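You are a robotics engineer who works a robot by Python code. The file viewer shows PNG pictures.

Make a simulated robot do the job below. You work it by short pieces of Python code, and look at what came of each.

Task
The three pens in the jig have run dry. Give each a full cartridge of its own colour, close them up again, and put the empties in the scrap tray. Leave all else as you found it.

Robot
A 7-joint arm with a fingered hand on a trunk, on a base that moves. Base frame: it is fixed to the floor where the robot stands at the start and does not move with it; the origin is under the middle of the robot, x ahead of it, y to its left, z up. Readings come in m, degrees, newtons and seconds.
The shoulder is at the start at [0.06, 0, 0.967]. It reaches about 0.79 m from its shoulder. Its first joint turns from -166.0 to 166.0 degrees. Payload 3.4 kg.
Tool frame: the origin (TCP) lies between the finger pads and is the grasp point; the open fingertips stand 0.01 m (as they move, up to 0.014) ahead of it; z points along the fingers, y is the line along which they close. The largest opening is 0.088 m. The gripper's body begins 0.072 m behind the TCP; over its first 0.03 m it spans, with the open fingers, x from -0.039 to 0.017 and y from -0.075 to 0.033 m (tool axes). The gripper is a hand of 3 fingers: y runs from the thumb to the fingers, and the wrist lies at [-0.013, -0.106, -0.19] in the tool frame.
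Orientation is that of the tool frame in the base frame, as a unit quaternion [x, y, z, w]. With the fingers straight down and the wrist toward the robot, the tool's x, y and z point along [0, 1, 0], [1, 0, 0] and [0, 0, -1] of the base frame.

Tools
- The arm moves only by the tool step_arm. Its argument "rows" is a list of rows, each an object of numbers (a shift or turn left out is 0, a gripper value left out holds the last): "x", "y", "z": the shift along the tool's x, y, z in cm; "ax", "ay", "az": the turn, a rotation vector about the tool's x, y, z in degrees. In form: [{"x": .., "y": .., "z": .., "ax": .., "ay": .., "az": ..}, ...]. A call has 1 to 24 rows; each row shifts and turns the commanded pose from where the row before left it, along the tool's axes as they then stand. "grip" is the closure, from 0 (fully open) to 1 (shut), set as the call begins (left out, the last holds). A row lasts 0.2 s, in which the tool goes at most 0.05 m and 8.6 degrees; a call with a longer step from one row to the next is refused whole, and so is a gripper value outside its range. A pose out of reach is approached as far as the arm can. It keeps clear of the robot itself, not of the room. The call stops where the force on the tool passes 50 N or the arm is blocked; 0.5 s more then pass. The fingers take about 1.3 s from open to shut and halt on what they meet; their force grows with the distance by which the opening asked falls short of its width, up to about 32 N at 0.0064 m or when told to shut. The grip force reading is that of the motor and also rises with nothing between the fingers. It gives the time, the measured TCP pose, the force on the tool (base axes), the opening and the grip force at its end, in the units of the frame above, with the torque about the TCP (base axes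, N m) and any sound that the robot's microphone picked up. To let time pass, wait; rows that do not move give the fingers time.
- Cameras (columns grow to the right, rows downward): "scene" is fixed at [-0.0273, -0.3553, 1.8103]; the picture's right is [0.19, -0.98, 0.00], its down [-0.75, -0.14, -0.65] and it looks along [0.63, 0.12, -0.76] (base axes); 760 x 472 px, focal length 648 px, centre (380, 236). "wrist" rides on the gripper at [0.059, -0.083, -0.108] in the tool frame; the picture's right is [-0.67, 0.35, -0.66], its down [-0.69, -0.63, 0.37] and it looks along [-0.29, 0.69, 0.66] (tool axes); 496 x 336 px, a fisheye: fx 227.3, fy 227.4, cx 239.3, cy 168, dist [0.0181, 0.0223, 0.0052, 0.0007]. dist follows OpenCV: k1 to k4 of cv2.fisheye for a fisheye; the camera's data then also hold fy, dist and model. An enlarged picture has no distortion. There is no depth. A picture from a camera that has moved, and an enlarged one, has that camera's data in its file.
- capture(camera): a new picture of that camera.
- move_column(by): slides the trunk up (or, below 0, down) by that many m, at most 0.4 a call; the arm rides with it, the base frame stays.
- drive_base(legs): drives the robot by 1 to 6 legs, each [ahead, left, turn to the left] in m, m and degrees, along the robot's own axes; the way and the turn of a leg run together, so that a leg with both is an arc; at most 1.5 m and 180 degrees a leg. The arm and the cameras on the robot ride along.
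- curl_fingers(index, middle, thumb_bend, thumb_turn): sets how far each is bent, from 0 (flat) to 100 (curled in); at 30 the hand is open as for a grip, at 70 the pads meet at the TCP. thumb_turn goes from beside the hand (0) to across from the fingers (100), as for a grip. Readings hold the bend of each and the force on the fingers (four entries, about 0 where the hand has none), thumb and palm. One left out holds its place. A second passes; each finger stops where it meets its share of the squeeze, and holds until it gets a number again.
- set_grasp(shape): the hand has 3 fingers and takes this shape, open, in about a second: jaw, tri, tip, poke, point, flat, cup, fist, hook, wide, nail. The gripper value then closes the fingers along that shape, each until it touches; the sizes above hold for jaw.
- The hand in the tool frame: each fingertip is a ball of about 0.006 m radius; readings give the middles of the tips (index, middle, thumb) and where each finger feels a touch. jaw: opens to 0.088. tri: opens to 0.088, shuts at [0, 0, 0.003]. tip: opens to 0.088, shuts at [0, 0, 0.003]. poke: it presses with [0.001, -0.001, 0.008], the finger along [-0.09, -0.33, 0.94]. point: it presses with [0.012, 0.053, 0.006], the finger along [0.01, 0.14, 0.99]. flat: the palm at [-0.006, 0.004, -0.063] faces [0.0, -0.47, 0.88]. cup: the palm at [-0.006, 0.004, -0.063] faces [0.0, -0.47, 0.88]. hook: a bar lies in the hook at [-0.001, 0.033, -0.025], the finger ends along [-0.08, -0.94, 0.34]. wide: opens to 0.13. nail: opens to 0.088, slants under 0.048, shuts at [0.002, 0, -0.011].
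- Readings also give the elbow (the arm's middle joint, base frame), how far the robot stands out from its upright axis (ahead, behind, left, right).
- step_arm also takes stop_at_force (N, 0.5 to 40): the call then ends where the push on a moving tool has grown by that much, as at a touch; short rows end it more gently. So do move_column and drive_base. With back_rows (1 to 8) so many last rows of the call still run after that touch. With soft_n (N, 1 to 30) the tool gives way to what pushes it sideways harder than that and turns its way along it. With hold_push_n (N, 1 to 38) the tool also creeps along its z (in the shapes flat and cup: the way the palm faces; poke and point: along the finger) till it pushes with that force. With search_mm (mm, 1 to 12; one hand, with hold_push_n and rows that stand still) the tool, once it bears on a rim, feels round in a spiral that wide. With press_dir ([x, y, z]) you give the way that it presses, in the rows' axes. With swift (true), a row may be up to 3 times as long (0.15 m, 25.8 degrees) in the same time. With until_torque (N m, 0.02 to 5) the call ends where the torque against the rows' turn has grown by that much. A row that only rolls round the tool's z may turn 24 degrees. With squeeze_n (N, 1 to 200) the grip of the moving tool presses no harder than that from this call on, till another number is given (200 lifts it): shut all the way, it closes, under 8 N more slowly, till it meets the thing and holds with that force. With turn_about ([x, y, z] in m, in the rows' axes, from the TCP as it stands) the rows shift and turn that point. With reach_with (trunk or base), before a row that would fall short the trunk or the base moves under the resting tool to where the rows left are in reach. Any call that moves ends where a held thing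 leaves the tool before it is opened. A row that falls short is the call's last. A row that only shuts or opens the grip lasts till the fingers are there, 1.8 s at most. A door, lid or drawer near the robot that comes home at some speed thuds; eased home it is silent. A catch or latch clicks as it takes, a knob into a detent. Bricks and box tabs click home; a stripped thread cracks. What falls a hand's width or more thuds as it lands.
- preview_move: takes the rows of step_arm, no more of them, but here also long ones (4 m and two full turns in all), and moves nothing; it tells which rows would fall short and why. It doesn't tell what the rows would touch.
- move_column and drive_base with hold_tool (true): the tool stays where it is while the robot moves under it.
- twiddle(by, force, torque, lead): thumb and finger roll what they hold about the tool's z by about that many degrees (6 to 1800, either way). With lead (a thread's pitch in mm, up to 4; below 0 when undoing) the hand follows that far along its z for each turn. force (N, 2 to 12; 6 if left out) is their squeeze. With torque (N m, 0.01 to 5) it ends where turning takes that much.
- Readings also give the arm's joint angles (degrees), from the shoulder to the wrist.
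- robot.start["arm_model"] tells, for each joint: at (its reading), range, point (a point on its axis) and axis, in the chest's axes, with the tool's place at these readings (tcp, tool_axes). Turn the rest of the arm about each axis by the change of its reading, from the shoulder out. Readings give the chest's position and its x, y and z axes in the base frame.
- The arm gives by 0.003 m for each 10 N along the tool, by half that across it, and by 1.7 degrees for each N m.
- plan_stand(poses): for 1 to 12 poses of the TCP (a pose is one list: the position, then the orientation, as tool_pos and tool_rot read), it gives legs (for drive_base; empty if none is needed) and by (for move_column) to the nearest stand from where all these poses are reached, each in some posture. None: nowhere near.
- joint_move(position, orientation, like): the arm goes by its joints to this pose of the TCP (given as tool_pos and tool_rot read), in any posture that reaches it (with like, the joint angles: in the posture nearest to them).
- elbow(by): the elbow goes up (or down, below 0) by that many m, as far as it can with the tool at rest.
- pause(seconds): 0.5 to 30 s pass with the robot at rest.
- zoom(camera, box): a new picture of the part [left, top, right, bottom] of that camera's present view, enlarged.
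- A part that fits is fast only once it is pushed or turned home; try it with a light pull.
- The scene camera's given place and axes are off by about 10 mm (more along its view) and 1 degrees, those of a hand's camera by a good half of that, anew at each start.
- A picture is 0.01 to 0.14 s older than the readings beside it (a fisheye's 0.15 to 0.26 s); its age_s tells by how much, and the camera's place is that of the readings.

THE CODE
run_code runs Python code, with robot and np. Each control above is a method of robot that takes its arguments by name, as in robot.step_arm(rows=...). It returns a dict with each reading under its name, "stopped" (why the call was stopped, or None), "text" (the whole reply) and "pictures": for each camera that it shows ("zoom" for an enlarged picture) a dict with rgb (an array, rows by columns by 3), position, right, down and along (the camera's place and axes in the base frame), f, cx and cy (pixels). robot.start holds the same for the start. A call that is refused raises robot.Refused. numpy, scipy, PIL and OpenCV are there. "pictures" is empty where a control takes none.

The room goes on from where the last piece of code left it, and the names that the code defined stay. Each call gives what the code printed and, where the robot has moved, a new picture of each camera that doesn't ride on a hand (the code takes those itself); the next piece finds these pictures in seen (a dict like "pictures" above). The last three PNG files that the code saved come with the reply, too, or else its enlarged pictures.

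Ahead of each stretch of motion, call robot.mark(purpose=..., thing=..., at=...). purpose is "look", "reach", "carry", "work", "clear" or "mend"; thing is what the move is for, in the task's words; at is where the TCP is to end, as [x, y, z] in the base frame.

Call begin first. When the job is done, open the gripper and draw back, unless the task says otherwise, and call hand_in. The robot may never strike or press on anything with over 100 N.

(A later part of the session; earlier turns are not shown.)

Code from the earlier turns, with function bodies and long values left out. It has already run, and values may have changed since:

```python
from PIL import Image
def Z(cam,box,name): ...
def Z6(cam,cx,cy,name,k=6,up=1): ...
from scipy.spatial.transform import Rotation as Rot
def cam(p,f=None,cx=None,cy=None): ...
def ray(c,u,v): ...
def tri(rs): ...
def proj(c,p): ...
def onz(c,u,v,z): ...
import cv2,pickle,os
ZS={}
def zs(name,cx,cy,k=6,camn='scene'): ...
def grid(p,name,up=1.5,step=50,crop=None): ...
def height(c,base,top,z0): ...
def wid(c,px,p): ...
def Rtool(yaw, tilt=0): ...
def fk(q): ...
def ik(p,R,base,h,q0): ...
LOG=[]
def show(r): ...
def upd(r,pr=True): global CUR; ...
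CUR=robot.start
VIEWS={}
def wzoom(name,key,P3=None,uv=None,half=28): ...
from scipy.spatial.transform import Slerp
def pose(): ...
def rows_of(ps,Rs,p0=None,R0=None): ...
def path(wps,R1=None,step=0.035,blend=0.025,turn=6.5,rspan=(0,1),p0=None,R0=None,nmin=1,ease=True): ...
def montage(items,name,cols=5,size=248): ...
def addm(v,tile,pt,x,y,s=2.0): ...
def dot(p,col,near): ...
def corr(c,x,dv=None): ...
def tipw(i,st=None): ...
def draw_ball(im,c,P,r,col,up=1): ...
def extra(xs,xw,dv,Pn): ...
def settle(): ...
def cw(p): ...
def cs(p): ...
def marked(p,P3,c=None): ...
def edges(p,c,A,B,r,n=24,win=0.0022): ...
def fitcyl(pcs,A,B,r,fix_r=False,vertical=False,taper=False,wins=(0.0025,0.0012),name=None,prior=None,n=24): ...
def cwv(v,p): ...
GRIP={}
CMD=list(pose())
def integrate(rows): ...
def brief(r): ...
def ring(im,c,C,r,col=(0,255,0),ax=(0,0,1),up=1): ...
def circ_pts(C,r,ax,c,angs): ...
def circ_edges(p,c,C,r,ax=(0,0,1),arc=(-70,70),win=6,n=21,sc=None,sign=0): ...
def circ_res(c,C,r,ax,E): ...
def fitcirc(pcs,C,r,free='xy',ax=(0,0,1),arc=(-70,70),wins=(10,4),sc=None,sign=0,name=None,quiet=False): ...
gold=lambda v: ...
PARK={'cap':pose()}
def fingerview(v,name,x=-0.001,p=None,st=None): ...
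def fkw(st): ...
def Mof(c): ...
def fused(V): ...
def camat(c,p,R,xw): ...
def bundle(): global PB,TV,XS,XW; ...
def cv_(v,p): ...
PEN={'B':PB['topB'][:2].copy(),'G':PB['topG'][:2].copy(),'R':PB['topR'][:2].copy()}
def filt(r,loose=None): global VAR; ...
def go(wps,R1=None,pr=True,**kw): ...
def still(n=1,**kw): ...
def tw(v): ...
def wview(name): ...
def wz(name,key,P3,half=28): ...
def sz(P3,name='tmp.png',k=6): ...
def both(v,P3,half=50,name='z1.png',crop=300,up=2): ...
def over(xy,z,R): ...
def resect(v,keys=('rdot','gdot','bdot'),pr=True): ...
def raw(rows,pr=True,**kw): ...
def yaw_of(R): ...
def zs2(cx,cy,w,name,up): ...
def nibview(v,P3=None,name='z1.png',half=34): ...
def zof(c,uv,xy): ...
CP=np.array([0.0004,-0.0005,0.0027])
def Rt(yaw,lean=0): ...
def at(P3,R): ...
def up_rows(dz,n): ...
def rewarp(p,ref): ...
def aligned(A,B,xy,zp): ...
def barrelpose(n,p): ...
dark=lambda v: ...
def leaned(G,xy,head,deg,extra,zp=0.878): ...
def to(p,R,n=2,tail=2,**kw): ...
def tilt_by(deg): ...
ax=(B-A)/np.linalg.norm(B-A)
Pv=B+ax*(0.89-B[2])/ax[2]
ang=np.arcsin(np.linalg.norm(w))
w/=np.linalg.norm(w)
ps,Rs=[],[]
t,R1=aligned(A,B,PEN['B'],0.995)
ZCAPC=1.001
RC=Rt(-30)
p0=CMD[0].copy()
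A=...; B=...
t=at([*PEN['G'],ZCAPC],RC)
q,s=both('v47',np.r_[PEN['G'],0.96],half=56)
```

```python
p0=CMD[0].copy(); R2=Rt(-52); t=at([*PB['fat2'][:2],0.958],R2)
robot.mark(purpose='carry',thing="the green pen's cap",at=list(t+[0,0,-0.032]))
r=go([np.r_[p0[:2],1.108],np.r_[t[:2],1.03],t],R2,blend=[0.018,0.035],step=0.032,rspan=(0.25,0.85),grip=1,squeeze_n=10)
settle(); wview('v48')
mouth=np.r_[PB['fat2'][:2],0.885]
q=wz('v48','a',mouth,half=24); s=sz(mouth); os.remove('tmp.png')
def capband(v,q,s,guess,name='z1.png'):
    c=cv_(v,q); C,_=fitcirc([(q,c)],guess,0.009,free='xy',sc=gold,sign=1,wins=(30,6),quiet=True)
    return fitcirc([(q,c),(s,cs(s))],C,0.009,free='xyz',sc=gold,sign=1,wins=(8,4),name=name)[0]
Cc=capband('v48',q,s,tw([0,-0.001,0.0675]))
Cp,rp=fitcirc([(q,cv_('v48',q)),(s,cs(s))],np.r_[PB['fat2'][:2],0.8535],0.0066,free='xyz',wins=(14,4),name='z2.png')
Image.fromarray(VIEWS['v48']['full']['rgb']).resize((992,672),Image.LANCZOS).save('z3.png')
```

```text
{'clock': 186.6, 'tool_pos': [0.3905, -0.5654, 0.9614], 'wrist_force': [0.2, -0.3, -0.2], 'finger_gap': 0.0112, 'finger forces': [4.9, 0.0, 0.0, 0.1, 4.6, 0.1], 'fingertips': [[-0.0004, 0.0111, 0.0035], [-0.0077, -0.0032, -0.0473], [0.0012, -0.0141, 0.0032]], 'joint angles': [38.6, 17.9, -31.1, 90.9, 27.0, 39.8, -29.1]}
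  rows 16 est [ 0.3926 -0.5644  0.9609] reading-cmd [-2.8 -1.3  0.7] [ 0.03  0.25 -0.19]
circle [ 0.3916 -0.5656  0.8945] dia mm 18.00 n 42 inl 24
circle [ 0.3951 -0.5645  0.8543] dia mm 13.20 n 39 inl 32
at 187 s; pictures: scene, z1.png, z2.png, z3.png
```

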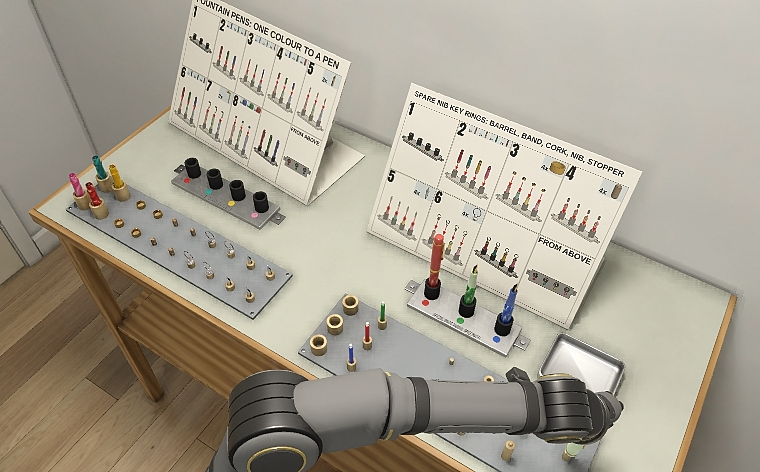

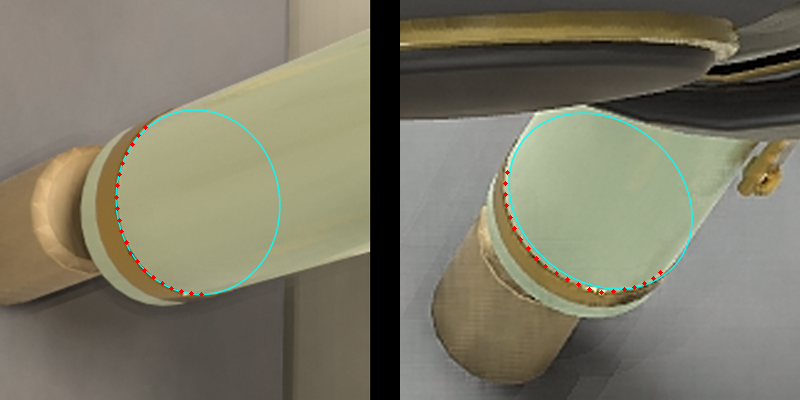

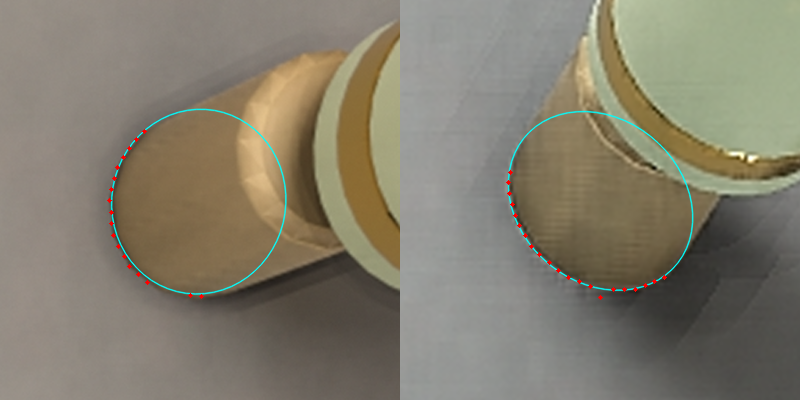

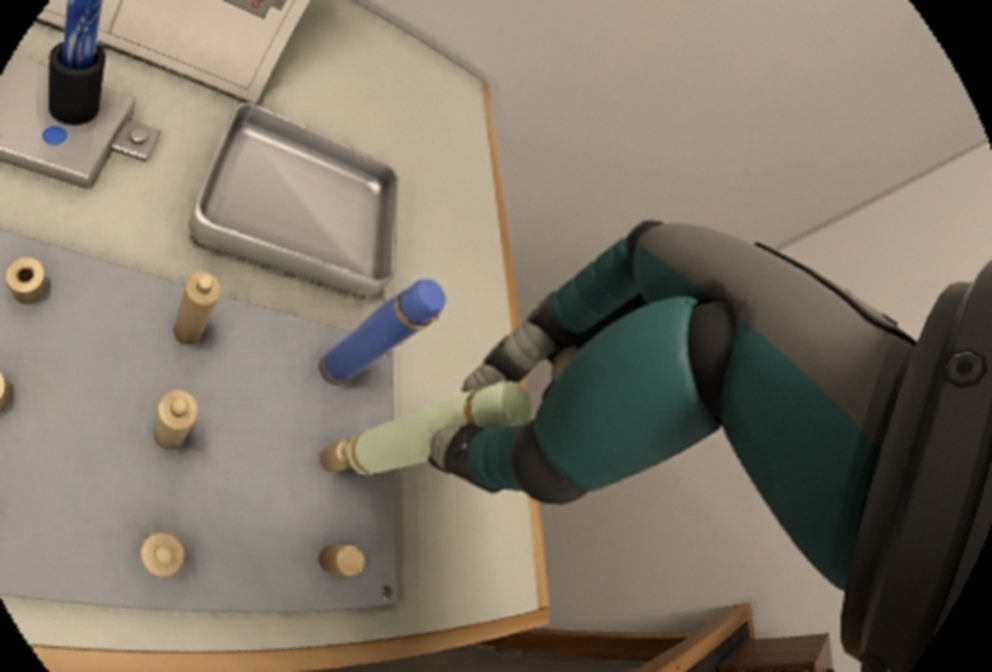

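```python
p0=CMD[0].copy(); d=np.r_[Cp[:2]-Cc[:2],0]
r=go([p0+d+[0,0,-0.005],p0+d+[0,0,-0.037]],step=0.005,ease=False,blend=0.001,stop_at_force=3)
if r['tool_pos'][2]<0.932:
    PARK['capG']=(CMD[0].copy(),CMD[1]); p0=CMD[0].copy()
    robot.mark(purpose='clear',thing="the green pen's cap",at=[p0[0],p0[1],0.975])
    r=still(1,grip=0.66)
    RS=Rt(-70,0); t=at([*PEN['G'],0.970],RS)
    robot.mark(purpose='reach',thing="the green pen's grip section",at=list(t))
    r=go([np.r_[p0[:2],1.0],np.r_[t[:2]+[-0.03,-0.02],1.04],np.r_[t[:2],1.035],t+[0,0,0.02]],RS,blend=[0.025,0.02,0.012],rspan=(0.15,0.85),step=0.035)
    q,s=both('v49',np.r_[PEN['G'],0.965],half=56); resect('v49')
    A,B,rr=fitcyl([(q,cv_('v49',q)),(s,cs(s))],np.r_[PEN['G'],0.942],np.r_[PEN['G'],0.966],(0.0068,0.0057),taper=True,vertical=True)
    print('axis in tool',TV['v49'][1].inv().apply(B-TV['v49'][0]))
```

```text
{'stopped': "stopped in row 8: the force on the tool changed by as much as was asked; the commanded pose now lies on the row's line, as far along as the tool got", 'clock': 188.9, 'tool_pos': [0.3962, -0.5642, 0.928], 'wrist_force': [-0.1, 0.1, 2.5], 'finger_gap': 0.0113, 'finger forces': [6.8, 0.0, 0.0, 0.0, 6.4, 0.1], 'fingertips': [[0.0008, 0.0101, 0.0037], [-0.0065, -0.0021, -0.0496], [0.0007, -0.0153, 0.0034]], 'joint angles': [39.3, 19.7, -29.2, 94.6, 29.7, 34.6, -31.6]}
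  rows 8 est [ 0.3961 -0.5635  0.928 ] reading-cmd [ 0.1 -0.9  4.1] [ 0.06  0.09 -0.15]
{'clock': 190.7, 'tool_pos': [0.3957, -0.5643, 0.9277], 'wrist_force': [0.0, -0.4, 0.5], 'mean force': [0.13, 0.13, 0.53], 'finger_gap': 0.0288, 'finger forces': [0.0, 0.2, 0.1, 0.0, 0.1, 0.0], 'fingertips': [[-0.0004, 0.0206, 0.0041], [-0.0079, -0.0034, -0.0394], [0.0007, -0.0223, 0.0035]], 'joint angles': [39.4, 19.6, -29.2, 94.7, 29.8, 34.5, -31.7]}
{'clock': 193.9, 'tool_pos': [0.6263, -0.3857, 0.9918], 'wrist_force': [-0.3, 0.1, -0.7], 'finger_gap': 0.0288, 'finger forces': [0.1, 0.0, 0.1, 0.0, 0.1, 0.1], 'fingertips': [[-0.0004, 0.0206, 0.0041], [-0.0079, -0.0034, -0.0394], [0.0007, -0.0223, 0.0035]], 'joint angles': [-0.9, 33.4, -36.0, 65.7, -7.1, 58.6, 46.7]}
  rows 13 est [ 0.6247 -0.3852  0.9922] reading-cmd [ 2.  -0.6 -0.9] [-0.09 -0.13 -0.19]
resect ['rdot', 'gdot'] [ 0.6258 -0.3854  0.9923] [0.4 0.1 0.2] [ 0.   -0.01  0.01] res [-0.5  0.3  0.4 -0.5]
fit [ 0.6242 -0.3841  0.942 ] [ 0.6242 -0.3841  0.966 ] dia mm [13.9237 11.5396] n 95 inl 73 tilt [0. 0.]
axis in tool [-0.001  -0.0018  0.0263]
at 194 s; pictures: scene, z1.png
```

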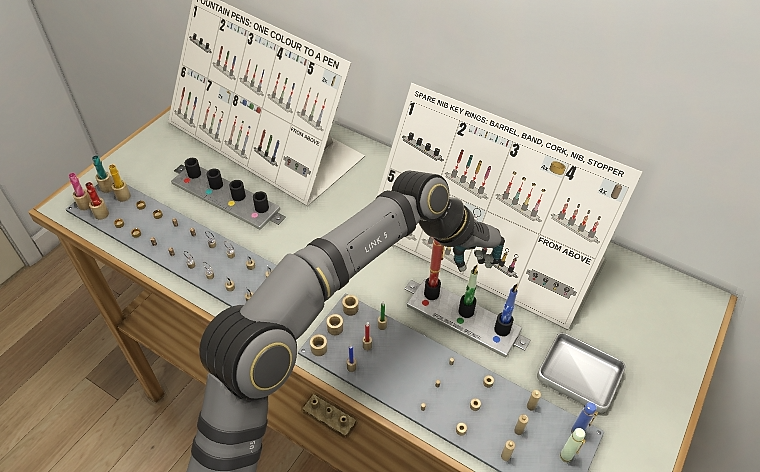

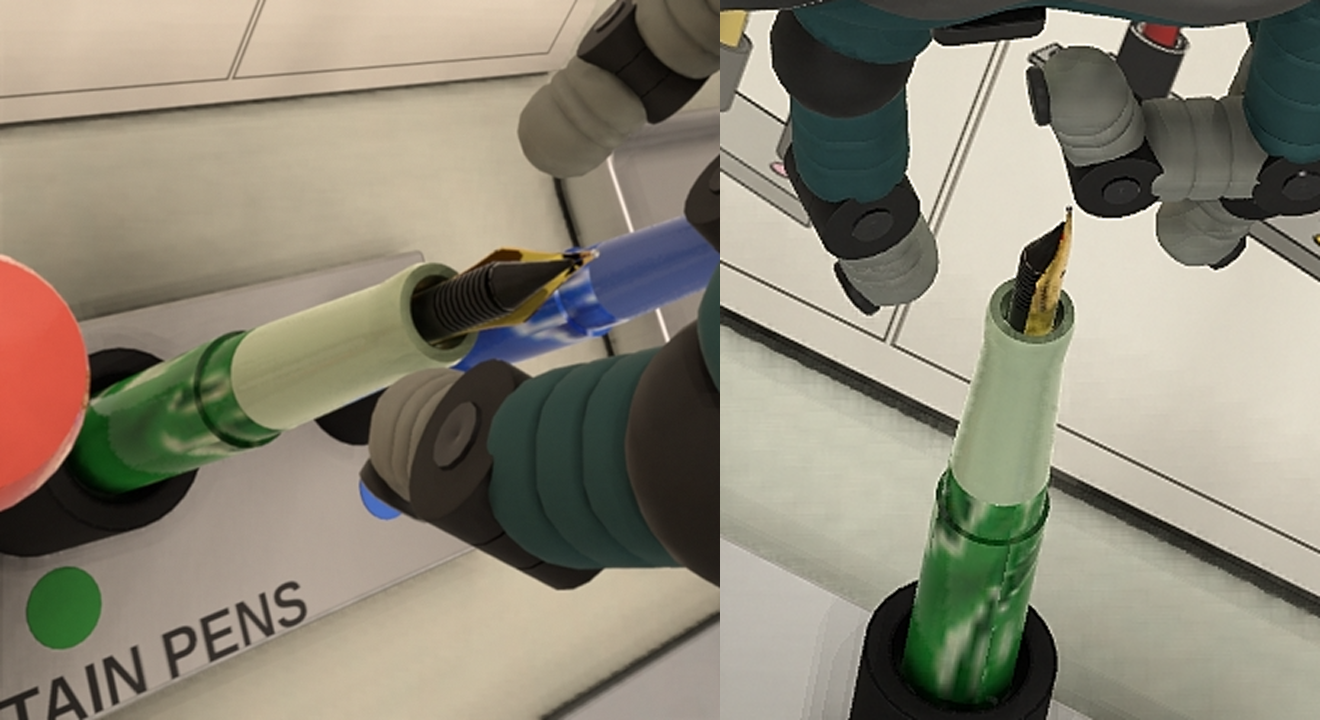

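```python
CMD[0]=(CMD[0]+TV['v49'][0])/2
PEN['G']=np.array([0.6244,-0.3844])
RL=Rt(-90,55); tL=at([*PEN['G'],0.961],RL)
rows=path([tL+[-0.004,0,0.01],tL],RL,p0=CMD[0],R0=CMD[1],turn=8)
print(robot.preview_move(rows=rows)['text'])
R2=Rt(-55,55); t2=at([*PEN['G'],0.961],R2)
print(robot.preview_move(rows=rows+path([t2],R2,p0=tL,R0=RL,turn=8))['text'])
qq=np.array(CUR['joint angles'])
for n,(p,R) in dict(a=(tL,RL),b=(t2,R2)).items():
    qq,e=ik(p,R,(0.0795,-0.119,0),0.966,qq); print(n,np.round(qq),round(e,1),'elbow',fk(qq)[2][3]+[0.0795,-0.119,0.966],'wrist',p+R.apply([-0.013,-0.106,-0.19]))
HAND=[((x,y,z),0.0) for x in(-0.039,-0.011,0.017) for y in(-0.075,-0.05,-0.02,0.005,0.033) for z in(-0.072,-0.102)]+[((0,-0.04,-0.055),0.02),((0.059,-0.083,-0.108),0.025),((0.035,-0.08,-0.12),0.025),((-0.013,-0.106,-0.19),0.055),((-0.013,-0.065,-0.135),0.045),((0,0.035,-0.027),0.009),((0,0.03,-0.055),0.012),((-0.008,0.02,-0.03),0.009),((0,-0.028,-0.02),0.009)]
def clear(p,R,obst):
    out={}
    for n,(xy,top,rad) in obst.items():
        ds=[]
        for t,r_ in HAND:
            Q=p+R.apply(t); ds.append(np.hypot(max(np.linalg.norm(Q[:2]-xy)-rad,0),max(Q[2]-top,0))-r_)
        out[n]=round(min(ds)*1000)
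    return out
OB=dict(red=(PEN['R'],1.022,0.012),blue=(PEN['B'],1.002,0.005),cartG=(PB['cartG'][:2],0.932,0.004),cartR=(PB['cartR'][:2],0.932,0.004),cartB=(PB['cartB'][:2],0.932,0.004),tall3=(np.array([.466,-.505]),0.905,0.007))
for y in(-100,-90,-80,-70,-60,-50):
    R=Rt(y,55); print(y,clear(at([*PEN['G'],0.961],R),R,OB))
```

```text
every row is in reach
fingertips at the last pose, as now bent (base frame): [[0.625, -0.406, 0.961], [0.584, -0.382, 0.98], [0.624, -0.363, 0.962]]
every row is in reach
fingertips at the last pose, as now bent (base frame): [[0.637, -0.401, 0.961], [0.59, -0.405, 0.98], [0.612, -0.366, 0.962]]
a [-25.  20. -58. 114.  22.  -6.  66.] 0.0 elbow [ 0.2471 -0.101   1.2055] wrist [ 0.4589 -0.2789  1.0606]
b [ -5.  32. -60. 104. -73. -52. 143.] 0.0 elbow [ 0.2966 -0.1345  1.1768] wrist [ 0.4283 -0.3929  1.0606]
-100 {'red': 31, 'blue': 22, 'cartG': 63, 'cartR': 74, 'cartB': 79, 'tall3': 135}
-90 {'red': 37, 'blue': 16, 'cartG': 77, 'cartR': 87, 'cartB': 89, 'tall3': 126}
-80 {'red': 43, 'blue': 13, 'cartG': 94, 'cartR': 103, 'cartB': 107, 'tall3': 118}
-70 {'red': 48, 'blue': 6, 'cartG': 111, 'cartR': 118, 'cartB': 130, 'tall3': 115}
-60 {'red': 54, 'blue': -1, 'cartG': 120, 'cartR': 136, 'cartB': 155, 'tall3': 118}
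-50 {'red': 59, 'blue': -3, 'cartG': 128, 'cartR': 151, 'cartB': 175, 'tall3': 108}
at 194 s; pictures: scene
```

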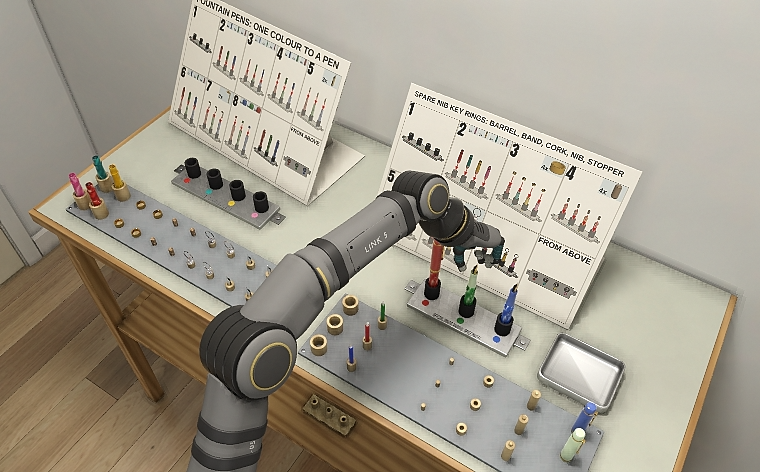

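```python
LEAN=50; ZT=0.960
RL=Rt(-112,LEAN); tL=at([*PEN['G'],ZT],RL)
for y in(-112,-97,-82):
    R=Rt(y,LEAN); print(y,clear(at([*PEN['G'],ZT],R),R,OB))
# turn about the pinch point, which goes down the pen's axis
R0=CMD[1]; c0=CMD[0]+R0.apply(CP); n=10; sl=Slerp([0,1],Rot.concatenate([R0,RL])); ps,Rs=[],[]
for x in np.linspace(0,1,n+1)[1:]:
    R=sl(x); c=c0+(np.r_[PEN['G'],ZT]-c0)*np.array([min(1,3*x),min(1,3*x),x**1.5]); ps.append(at(c,R)); Rs.append(R)
print([min(clear(p,R,OB).values()) for p,R in zip(ps,Rs)],[np.round(R.inv().apply(np.r_[PEN['G'],1.001]-p)*1000) for p,R in list(zip(ps,Rs))[::3]])
rows=rows_of(ps,Rs,CMD[0],CMD[1]); print(robot.preview_move(rows=rows)['text'])
robot.mark(purpose='reach',thing="the green pen's grip section",at=list(tL))
r=raw(rows,grip=0.7,stop_at_force=4)
q,s=both('v50',np.r_[PEN['G'],0.968],half=60); TV['v50']=fused(VIEWS['v50']); resect('v50')
print('axis in tool',TV['v50'][1].inv().apply(np.r_[PEN['G'],ZT]-TV['v50'][0]))
```

```text
-112 {'red': 20, 'blue': 29, 'cartG': 60, 'cartR': 75, 'cartB': 93, 'tall3': 151}
-97 {'red': 32, 'blue': 19, 'cartG': 71, 'cartR': 85, 'cartB': 94, 'tall3': 136}
-82 {'red': 40, 'blue': 14, 'cartG': 92, 'cartR': 102, 'cartB': 112, 'tall3': 126}
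[23, 23, 22, 22, 21, 21, 22, 21, 21, 20] [array([  1.,  -1., -10.]), array([  7.,   1., -15.]), array([ 17.,   1., -21.]), array([ 32.,  -0., -24.])]
every row is in reach
fingertips at the last pose, as now bent (base frame): [[0.617, -0.405, 0.96], [0.59, -0.368, 0.982], [0.632, -0.364, 0.961]]
{'clock': 196.5, 'tool_pos': [0.6221, -0.3836, 0.9631], 'wrist_force': [-1.3, -0.3, 0.9], 'finger_gap': 0.0268, 'finger forces': [0.0, 0.0, 0.0, 0.0, 0.0, 0.0], 'fingertips': [[-0.0004, 0.0192, 0.0037], [-0.0071, -0.003, -0.0385], [-0.0003, -0.0205, 0.0026]], 'joint angles': [-40.7, 39.3, -73.4, 103.4, -17.1, 21.5, 130.6]}
  moment [0.01, 0.01, 0.0] yaw -112.0 cmd yaw -112.0 reading-cmd [0.  0.4 1.7]
resect ['gdot'] [ 0.6225 -0.383   0.9625] [ 0.3  1.1 -0.5] [ 0.03 -0.01 -0.01] res [-0.1  0.7]
axis in tool [-0.0005  0.0006  0.0034]
at 197 s; pictures: scene, z1.png
```

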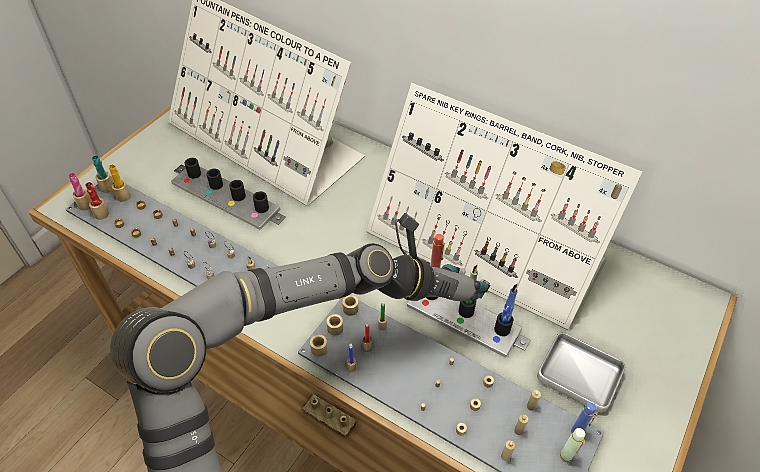

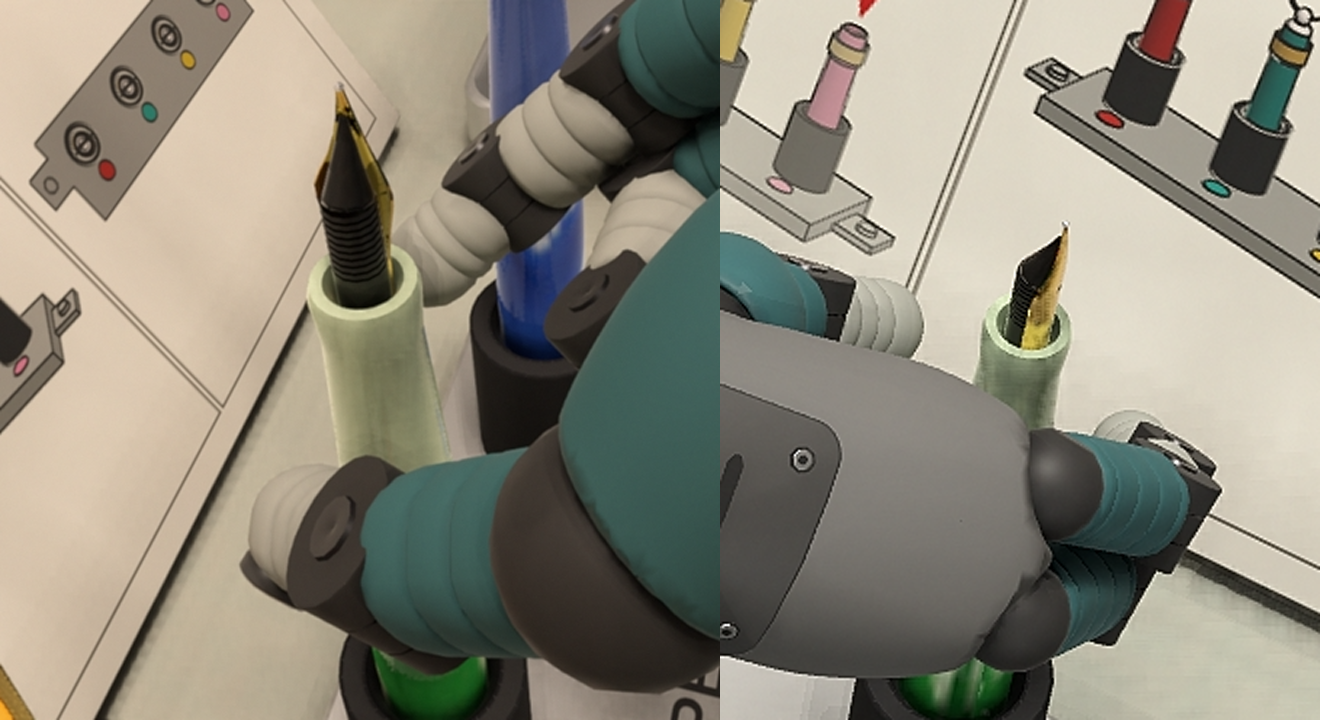

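```python
def meanM(n=4):
    M=[];F=[]
    for i in range(n):
        r=robot.pause(seconds=0.5); M.append(r['moment']); F.append(r['mean force'])
        if r.get('heard'): print('heard',r['heard'])
    return np.mean(M,0),np.mean(F,0)
def twist(xy,deg,n=1,**kw):
    ps,Rs=[],[]; Pv=np.r_[xy,0]
    for x in np.arange(1,n+1)/n:
        dR=Rot.from_euler('z',deg*x,degrees=True); ps.append(Pv+dR.apply(CMD[0]-Pv)); Rs.append(dR*CMD[1])
    return raw(rows_of(ps,Rs,CMD[0],CMD[1])+[{}],**kw)
robot.mark(purpose='work',thing="the green pen's grip section",at=list(CMD[0]))
r=still(1,grip=1,squeeze_n=28); print(r.get('touch')); print('base',*meanM())
tiles=[]
def tile(lab):
    wview('tmp'); q=wz('tmp','a',np.r_[PEN['G'],0.978],half=45); s=sz(np.r_[PEN['G'],0.98]); os.remove('tmp.png')
    tiles.append((lab,q['rgb'])); tiles.append((lab,s['rgb'][150:320,295:465]))
tile('0')
for i in range(3):
    r=twist(PEN['G'],8,2); M,F=meanM(); print(r.get('touch'),'M',M,'F',F); tile(str(8*i+8))
    if r['stopped'] or r.get('heard') or np.linalg.norm(F)>9 or min(r['finger forces'][0],r['finger forces'][4])<12: break
montage(tiles[0::2]+tiles[1::2],'z1.png',cols=len(tiles)//2,size=380)
```

```text
{'clock': 198.0, 'tool_pos': [0.6221, -0.3841, 0.9626], 'wrist_force': [0.0, 0.2, 0.5], 'mean force': [-0.13, -0.17, 0.09], 'finger_gap': 0.0061, 'finger forces': [28.6, 0.0, 0.0, 0.1, 26.9, 0.0], 'fingertips': [[0.0001, 0.0089, 0.0027], [-0.0072, -0.0029, -0.043], [-0.0007, -0.008, 0.0023]], 'joint angles': [-40.5, 39.4, -73.3, 103.3, -17.1, 21.5, 130.5]}
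[[0.0011, 0.0069, 0.003], None, [0.0003, -0.0048, 0.0019]]
base [ 0.04    0.0025 -0.0175] [0.1175 0.05   0.11  ]
{'clock': 200.9, 'tool_pos': [0.6213, -0.3839, 0.9624], 'wrist_force': [-1.1, -0.3, 0.3], 'finger_gap': 0.0055, 'finger forces': [27.0, 0.1, 0.0, 0.0, 25.1, 0.0], 'fingertips': [[0.0001, 0.0089, 0.0027], [-0.0071, -0.0024, -0.0488], [0.0013, -0.0077, 0.0017]], 'joint angles': [-39.5, 34.1, -72.4, 107.2, -19.8, 13.2, 124.9]}
  moment [-0.01, -0.01, -0.09] yaw -104.2 cmd yaw -104.0 reading-cmd [-0.7  0.4  1. ]
[[0.0004, 0.006, 0.0027], None, [0.0006, -0.0052, 0.0012]] M [-0.05    0.0225 -0.055 ] F [-1.23   -1.06   -0.0725]
{'clock': 204.0, 'tool_pos': [0.6203, -0.3851, 0.962], 'wrist_force': [-4.2, 1.4, 0.1], 'finger_gap': 0.0058, 'finger forces': [26.5, 0.1, 0.0, 0.0, 24.1, 0.1], 'fingertips': [[0.0012, 0.0077, 0.0029], [-0.0071, -0.0024, -0.0488], [0.0013, -0.0077, 0.0017]], 'joint angles': [-35.6, 27.4, -69.0, 110.3, -23.2, 5.4, 118.0]}
  moment [0.0, 0.02, -0.03] yaw -95.9 cmd yaw -96.0 reading-cmd [-1.7 -0.4  0.6]
[[0.0011, 0.0054, 0.0032], None, [0.0018, -0.0046, 0.0019]] M [ 0.005 -0.005 -0.04 ] F [-3.7375  0.7825  0.0125]
{'clock': 206.9, 'tool_pos': [0.6199, -0.3857, 0.9631], 'wrist_force': [-3.9, 1.4, -0.2], 'finger_gap': 0.0054, 'finger forces': [27.0, 0.0, 0.1, 0.0, 25.6, 0.1], 'fingertips': [[0.0012, 0.0073, 0.0031], [-0.0071, -0.0024, -0.0488], [0.0001, -0.0082, 0.0018]], 'joint angles': [-25.0, 19.9, -58.8, 111.6, -27.7, 0.2, 110.6]}
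  moment [-0.01, 0.01, -0.09] yaw -88.2 cmd yaw -88.0 reading-cmd [-2.2 -0.7  1.7]
[[0.0011, 0.0057, 0.0031], None, [0.0016, -0.0066, 0.0021]] M [-0.02    0.015  -0.0625] F [-4.725  1.57  -0.205]
at 209 s; pictures: scene, z1.png
```

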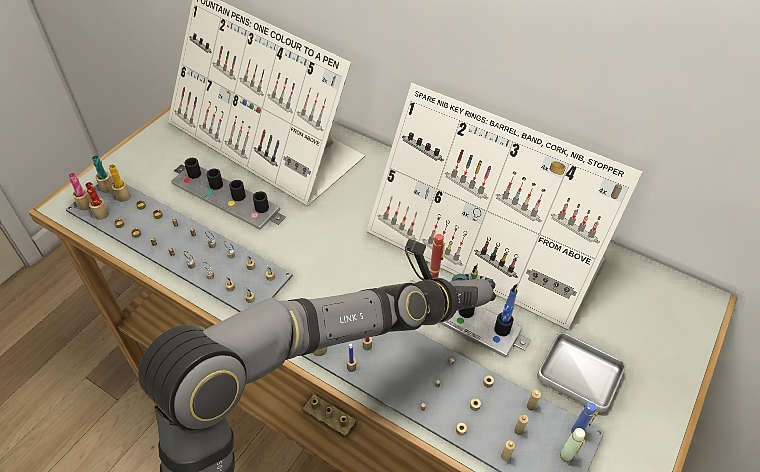

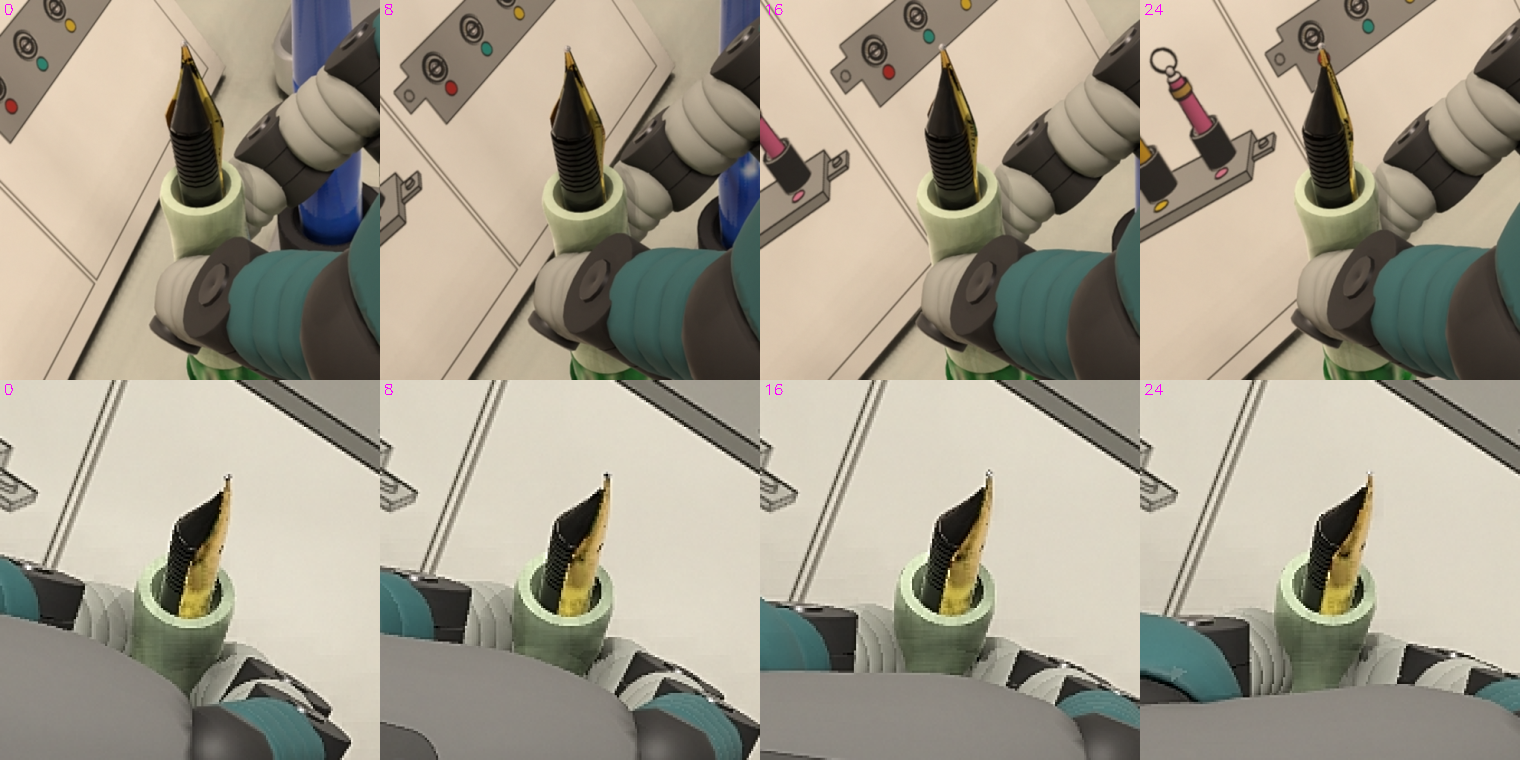

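```python
r=robot.capture(camera='wrist')
print(r['text'])
print([k for k in r.keys()])
import inspect
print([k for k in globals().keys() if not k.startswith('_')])
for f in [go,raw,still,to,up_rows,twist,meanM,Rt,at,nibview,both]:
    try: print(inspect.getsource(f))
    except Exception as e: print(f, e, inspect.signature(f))
from PIL import Image
Image.fromarray(r['pictures']['wrist']['rgb']).resize((992,672)).save('w.png')
```

```text
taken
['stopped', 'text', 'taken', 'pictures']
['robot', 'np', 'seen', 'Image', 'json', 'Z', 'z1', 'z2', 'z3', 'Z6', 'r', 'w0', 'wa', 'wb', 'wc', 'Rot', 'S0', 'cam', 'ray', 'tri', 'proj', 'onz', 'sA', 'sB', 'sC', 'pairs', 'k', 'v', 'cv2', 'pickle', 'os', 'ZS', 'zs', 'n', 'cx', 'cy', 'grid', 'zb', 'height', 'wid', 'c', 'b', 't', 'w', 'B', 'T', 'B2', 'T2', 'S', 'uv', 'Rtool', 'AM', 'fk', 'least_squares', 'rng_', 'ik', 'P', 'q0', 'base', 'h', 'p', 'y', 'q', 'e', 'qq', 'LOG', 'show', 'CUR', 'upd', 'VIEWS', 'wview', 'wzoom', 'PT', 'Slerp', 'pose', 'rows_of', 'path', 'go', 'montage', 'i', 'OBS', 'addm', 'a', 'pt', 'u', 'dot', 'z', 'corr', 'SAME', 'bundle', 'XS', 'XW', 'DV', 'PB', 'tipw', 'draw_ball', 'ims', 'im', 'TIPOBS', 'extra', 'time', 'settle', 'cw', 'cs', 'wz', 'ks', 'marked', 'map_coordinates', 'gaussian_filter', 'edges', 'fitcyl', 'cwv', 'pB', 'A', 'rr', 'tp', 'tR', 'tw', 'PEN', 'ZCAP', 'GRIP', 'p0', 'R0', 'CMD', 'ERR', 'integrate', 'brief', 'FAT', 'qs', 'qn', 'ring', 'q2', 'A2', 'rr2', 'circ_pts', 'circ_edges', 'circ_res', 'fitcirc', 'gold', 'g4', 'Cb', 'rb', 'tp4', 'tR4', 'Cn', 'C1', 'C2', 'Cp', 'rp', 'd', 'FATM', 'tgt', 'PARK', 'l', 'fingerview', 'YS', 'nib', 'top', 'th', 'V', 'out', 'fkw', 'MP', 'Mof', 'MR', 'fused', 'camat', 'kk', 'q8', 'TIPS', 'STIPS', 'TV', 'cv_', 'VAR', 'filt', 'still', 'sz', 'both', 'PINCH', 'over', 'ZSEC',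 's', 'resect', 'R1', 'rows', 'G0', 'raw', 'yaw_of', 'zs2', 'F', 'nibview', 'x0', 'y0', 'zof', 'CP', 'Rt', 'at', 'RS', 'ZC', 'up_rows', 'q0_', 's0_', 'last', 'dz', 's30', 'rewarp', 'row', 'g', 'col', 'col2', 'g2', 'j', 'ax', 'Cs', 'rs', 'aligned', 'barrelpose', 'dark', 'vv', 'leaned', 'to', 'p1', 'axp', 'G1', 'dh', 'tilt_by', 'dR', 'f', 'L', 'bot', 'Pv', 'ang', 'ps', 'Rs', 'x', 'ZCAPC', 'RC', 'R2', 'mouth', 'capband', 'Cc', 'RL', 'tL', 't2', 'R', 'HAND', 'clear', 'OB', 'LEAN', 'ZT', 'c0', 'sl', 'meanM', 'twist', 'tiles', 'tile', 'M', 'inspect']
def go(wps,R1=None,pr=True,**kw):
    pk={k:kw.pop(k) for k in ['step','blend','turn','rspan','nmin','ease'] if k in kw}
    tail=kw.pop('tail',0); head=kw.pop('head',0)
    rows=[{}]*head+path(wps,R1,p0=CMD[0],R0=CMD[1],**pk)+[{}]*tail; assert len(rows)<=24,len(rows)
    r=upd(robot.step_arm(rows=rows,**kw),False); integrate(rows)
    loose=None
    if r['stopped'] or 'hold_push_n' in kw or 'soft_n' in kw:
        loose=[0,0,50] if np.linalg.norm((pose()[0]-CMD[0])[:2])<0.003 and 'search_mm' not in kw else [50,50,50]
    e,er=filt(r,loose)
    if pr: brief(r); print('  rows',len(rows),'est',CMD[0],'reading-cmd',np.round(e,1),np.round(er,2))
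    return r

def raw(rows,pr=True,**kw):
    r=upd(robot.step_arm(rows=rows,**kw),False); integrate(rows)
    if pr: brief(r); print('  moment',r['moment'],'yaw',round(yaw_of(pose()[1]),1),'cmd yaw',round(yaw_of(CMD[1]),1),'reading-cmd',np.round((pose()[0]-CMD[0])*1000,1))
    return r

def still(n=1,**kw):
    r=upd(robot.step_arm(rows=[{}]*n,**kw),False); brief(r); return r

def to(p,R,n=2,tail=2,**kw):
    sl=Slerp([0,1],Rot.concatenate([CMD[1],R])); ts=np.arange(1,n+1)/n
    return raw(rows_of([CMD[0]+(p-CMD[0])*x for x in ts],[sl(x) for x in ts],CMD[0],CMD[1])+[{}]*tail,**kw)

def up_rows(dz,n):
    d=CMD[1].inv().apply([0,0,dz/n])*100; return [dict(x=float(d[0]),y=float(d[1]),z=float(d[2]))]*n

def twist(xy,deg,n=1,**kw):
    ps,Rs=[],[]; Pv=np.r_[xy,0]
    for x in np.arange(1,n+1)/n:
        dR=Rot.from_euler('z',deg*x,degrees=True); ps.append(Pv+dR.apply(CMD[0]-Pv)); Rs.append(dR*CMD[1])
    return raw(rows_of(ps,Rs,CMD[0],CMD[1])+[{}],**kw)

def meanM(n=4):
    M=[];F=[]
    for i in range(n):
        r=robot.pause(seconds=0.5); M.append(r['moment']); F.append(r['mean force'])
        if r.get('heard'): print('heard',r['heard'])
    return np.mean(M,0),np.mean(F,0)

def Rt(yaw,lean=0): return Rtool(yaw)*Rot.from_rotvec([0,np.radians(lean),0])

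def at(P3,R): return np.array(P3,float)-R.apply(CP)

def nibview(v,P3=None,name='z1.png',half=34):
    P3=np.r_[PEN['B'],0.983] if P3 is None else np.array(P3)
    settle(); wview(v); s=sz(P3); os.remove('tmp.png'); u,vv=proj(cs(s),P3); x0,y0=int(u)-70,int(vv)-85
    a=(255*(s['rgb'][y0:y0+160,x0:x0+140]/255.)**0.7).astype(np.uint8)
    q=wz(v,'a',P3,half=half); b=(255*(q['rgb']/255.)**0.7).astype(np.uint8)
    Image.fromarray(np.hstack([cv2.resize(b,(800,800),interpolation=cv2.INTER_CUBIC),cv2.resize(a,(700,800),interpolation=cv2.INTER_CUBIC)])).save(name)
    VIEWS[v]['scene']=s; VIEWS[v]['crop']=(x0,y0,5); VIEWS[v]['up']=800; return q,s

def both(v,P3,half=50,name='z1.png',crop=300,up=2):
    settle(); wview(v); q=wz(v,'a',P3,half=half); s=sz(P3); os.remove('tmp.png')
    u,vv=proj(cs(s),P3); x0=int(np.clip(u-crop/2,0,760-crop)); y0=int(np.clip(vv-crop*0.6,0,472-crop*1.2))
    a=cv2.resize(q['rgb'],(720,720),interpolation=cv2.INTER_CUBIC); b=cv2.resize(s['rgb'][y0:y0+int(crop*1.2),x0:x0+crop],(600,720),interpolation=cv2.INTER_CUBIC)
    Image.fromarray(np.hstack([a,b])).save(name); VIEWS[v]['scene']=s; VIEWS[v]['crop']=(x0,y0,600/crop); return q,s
at 209 s; pictures: w.png
```

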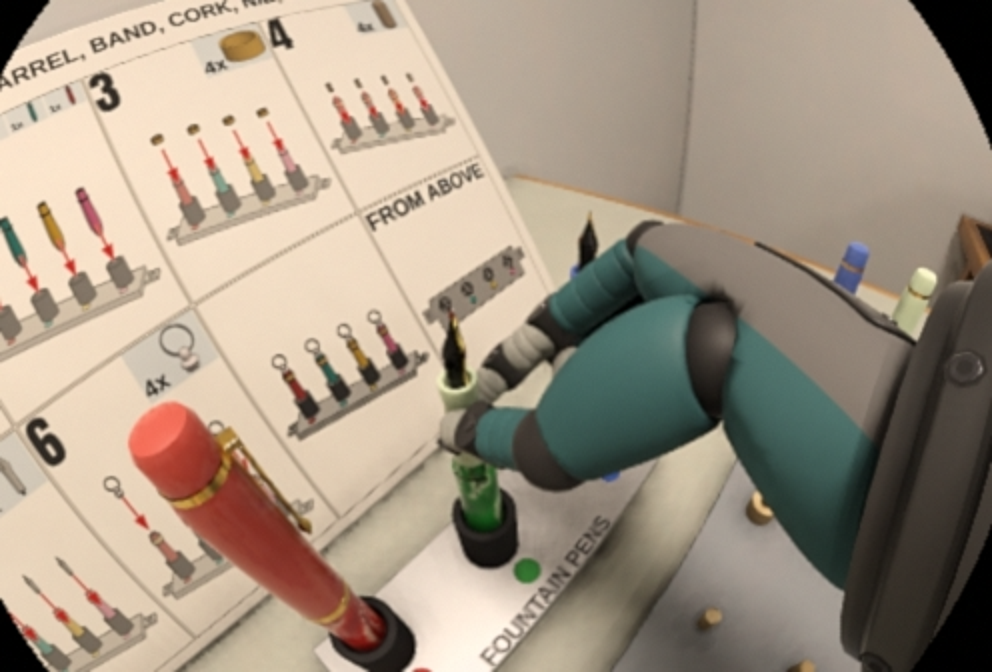

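```python
s=robot.capture(camera='scene')['pictures']['scene']
Image.fromarray(s['rgb']).resize((1520,944),Image.BICUBIC).save('s.png')
print(LOG[-1] if len(LOG) else None)
print(CUR.keys() if hasattr(CUR,'keys') else CUR)
```

```text
{'stopped': None, 'text': "clock: 206.9\ntool_pos: [0.6199, -0.3857, 0.9631]\ntool_rot: [0.906, 0.015, 0.423, -0.004]\nwrist_force: [-3.9, 1.4, -0.2]\nmoment: [-0.01, 0.01, -0.09]\nfinger_gap: 0.0054\ngrasp_force: 28.4\nshape: tip\nbend: [69.0, 100.0, 67.0, 100.0]\nfinger forces: [27.0, 0.0, 0.1, 0.0, 25.6, 0.1]\nfingertips: [[0.0012, 0.0073, 0.0031], [-0.0071, -0.0024, -0.0488], [0.0001, -0.0082, 0.0018]]\ntouch: [[0.0011, 0.0057, 0.0031], -, [0.0016, -0.0066, 0.0021]]\njoint angles: [-25.0, 19.9, -58.8, 111.6, -27.7, 0.2, 110.6]\nelbow: [0.2455, -0.102, 1.2058]\njoints allow a turn about the tool's z of: [150.0, -360.0]\ntrunk travel left (down, up): [-0.439, 0.151]\nrobot x, y, heading: [0.0797, -0.1176, -0.0]\nstands out: [0.553, 0.276, 0.27, 0.304]\nchest position: [0.0802, -0.1183, 0.9665]\nchest axes: [[1.0, 0.0, 0.0007], [0.0, 1.0, -0.0004], [-0.0007, 0.0004, 1.0]]", 'clock': 206.9, 'tool_pos': [0.6199, -0.3857, 0.9631], 'tool_rot': [0.906, 0.015, 0.423, -0.004], 'wrist_force': [-3.9, 1.4, -0.2], 'moment': [-0.01, 0.01, -0.09], 'finger_gap': 0.0054, 'grasp_force': 28.4, 'shape': 'tip', 'bend': [69.0, 100.0, 67.0, 100.0], 'finger forces': [27.0, 0.0, 0.1, 0.0, 25.6, 0.1], 'fingertips': [[0.0012, 0.0073, 0.0031], [-0.0071, -0.0024, -0.0488], [0.0001, -0.0082, 0.0018]], 'touch': [[0.0011, 0.0057, 0.0031], None, [0.0016, -0.0066, 0.0021]], 'joint angles': [-25.0, 19.9, -58.8, 111.6, -27.7, 0.2, 110.6], 'elbow': [0.2455, -0.102, 1.2058], "joints allow a turn about the tool's z of": [150.0, -360.0], 'trunk travel left (down, up)': [-0.439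, 0.151], 'robot x, y, heading': [0.0797, -0.1176, -0.0], 'stands out': [0.553, 0.276, 0.27, 0.304], 'chest position': [0.0802, -0.1183, 0.9665], 'chest axes': [[1.0, 0.0, 0.0007], [0.0, 1.0, -0.0004], [-0.0007, 0.0004, 1.0]]}
dict_keys(['stopped', 'text', 'clock', 'tool_pos', 'tool_rot', 'wrist_force', 'moment', 'finger_gap', 'grasp_force', 'shape', 'bend', 'finger forces', 'fingertips', 'touch', 'joint angles', 'elbow', "joints allow a turn about the tool's z of", 'trunk travel left (down, up)', 'robot x, y, heading', 'stands out', 'chest position', 'chest axes', 'pictures'])
at 209 s; pictures: s.png
```

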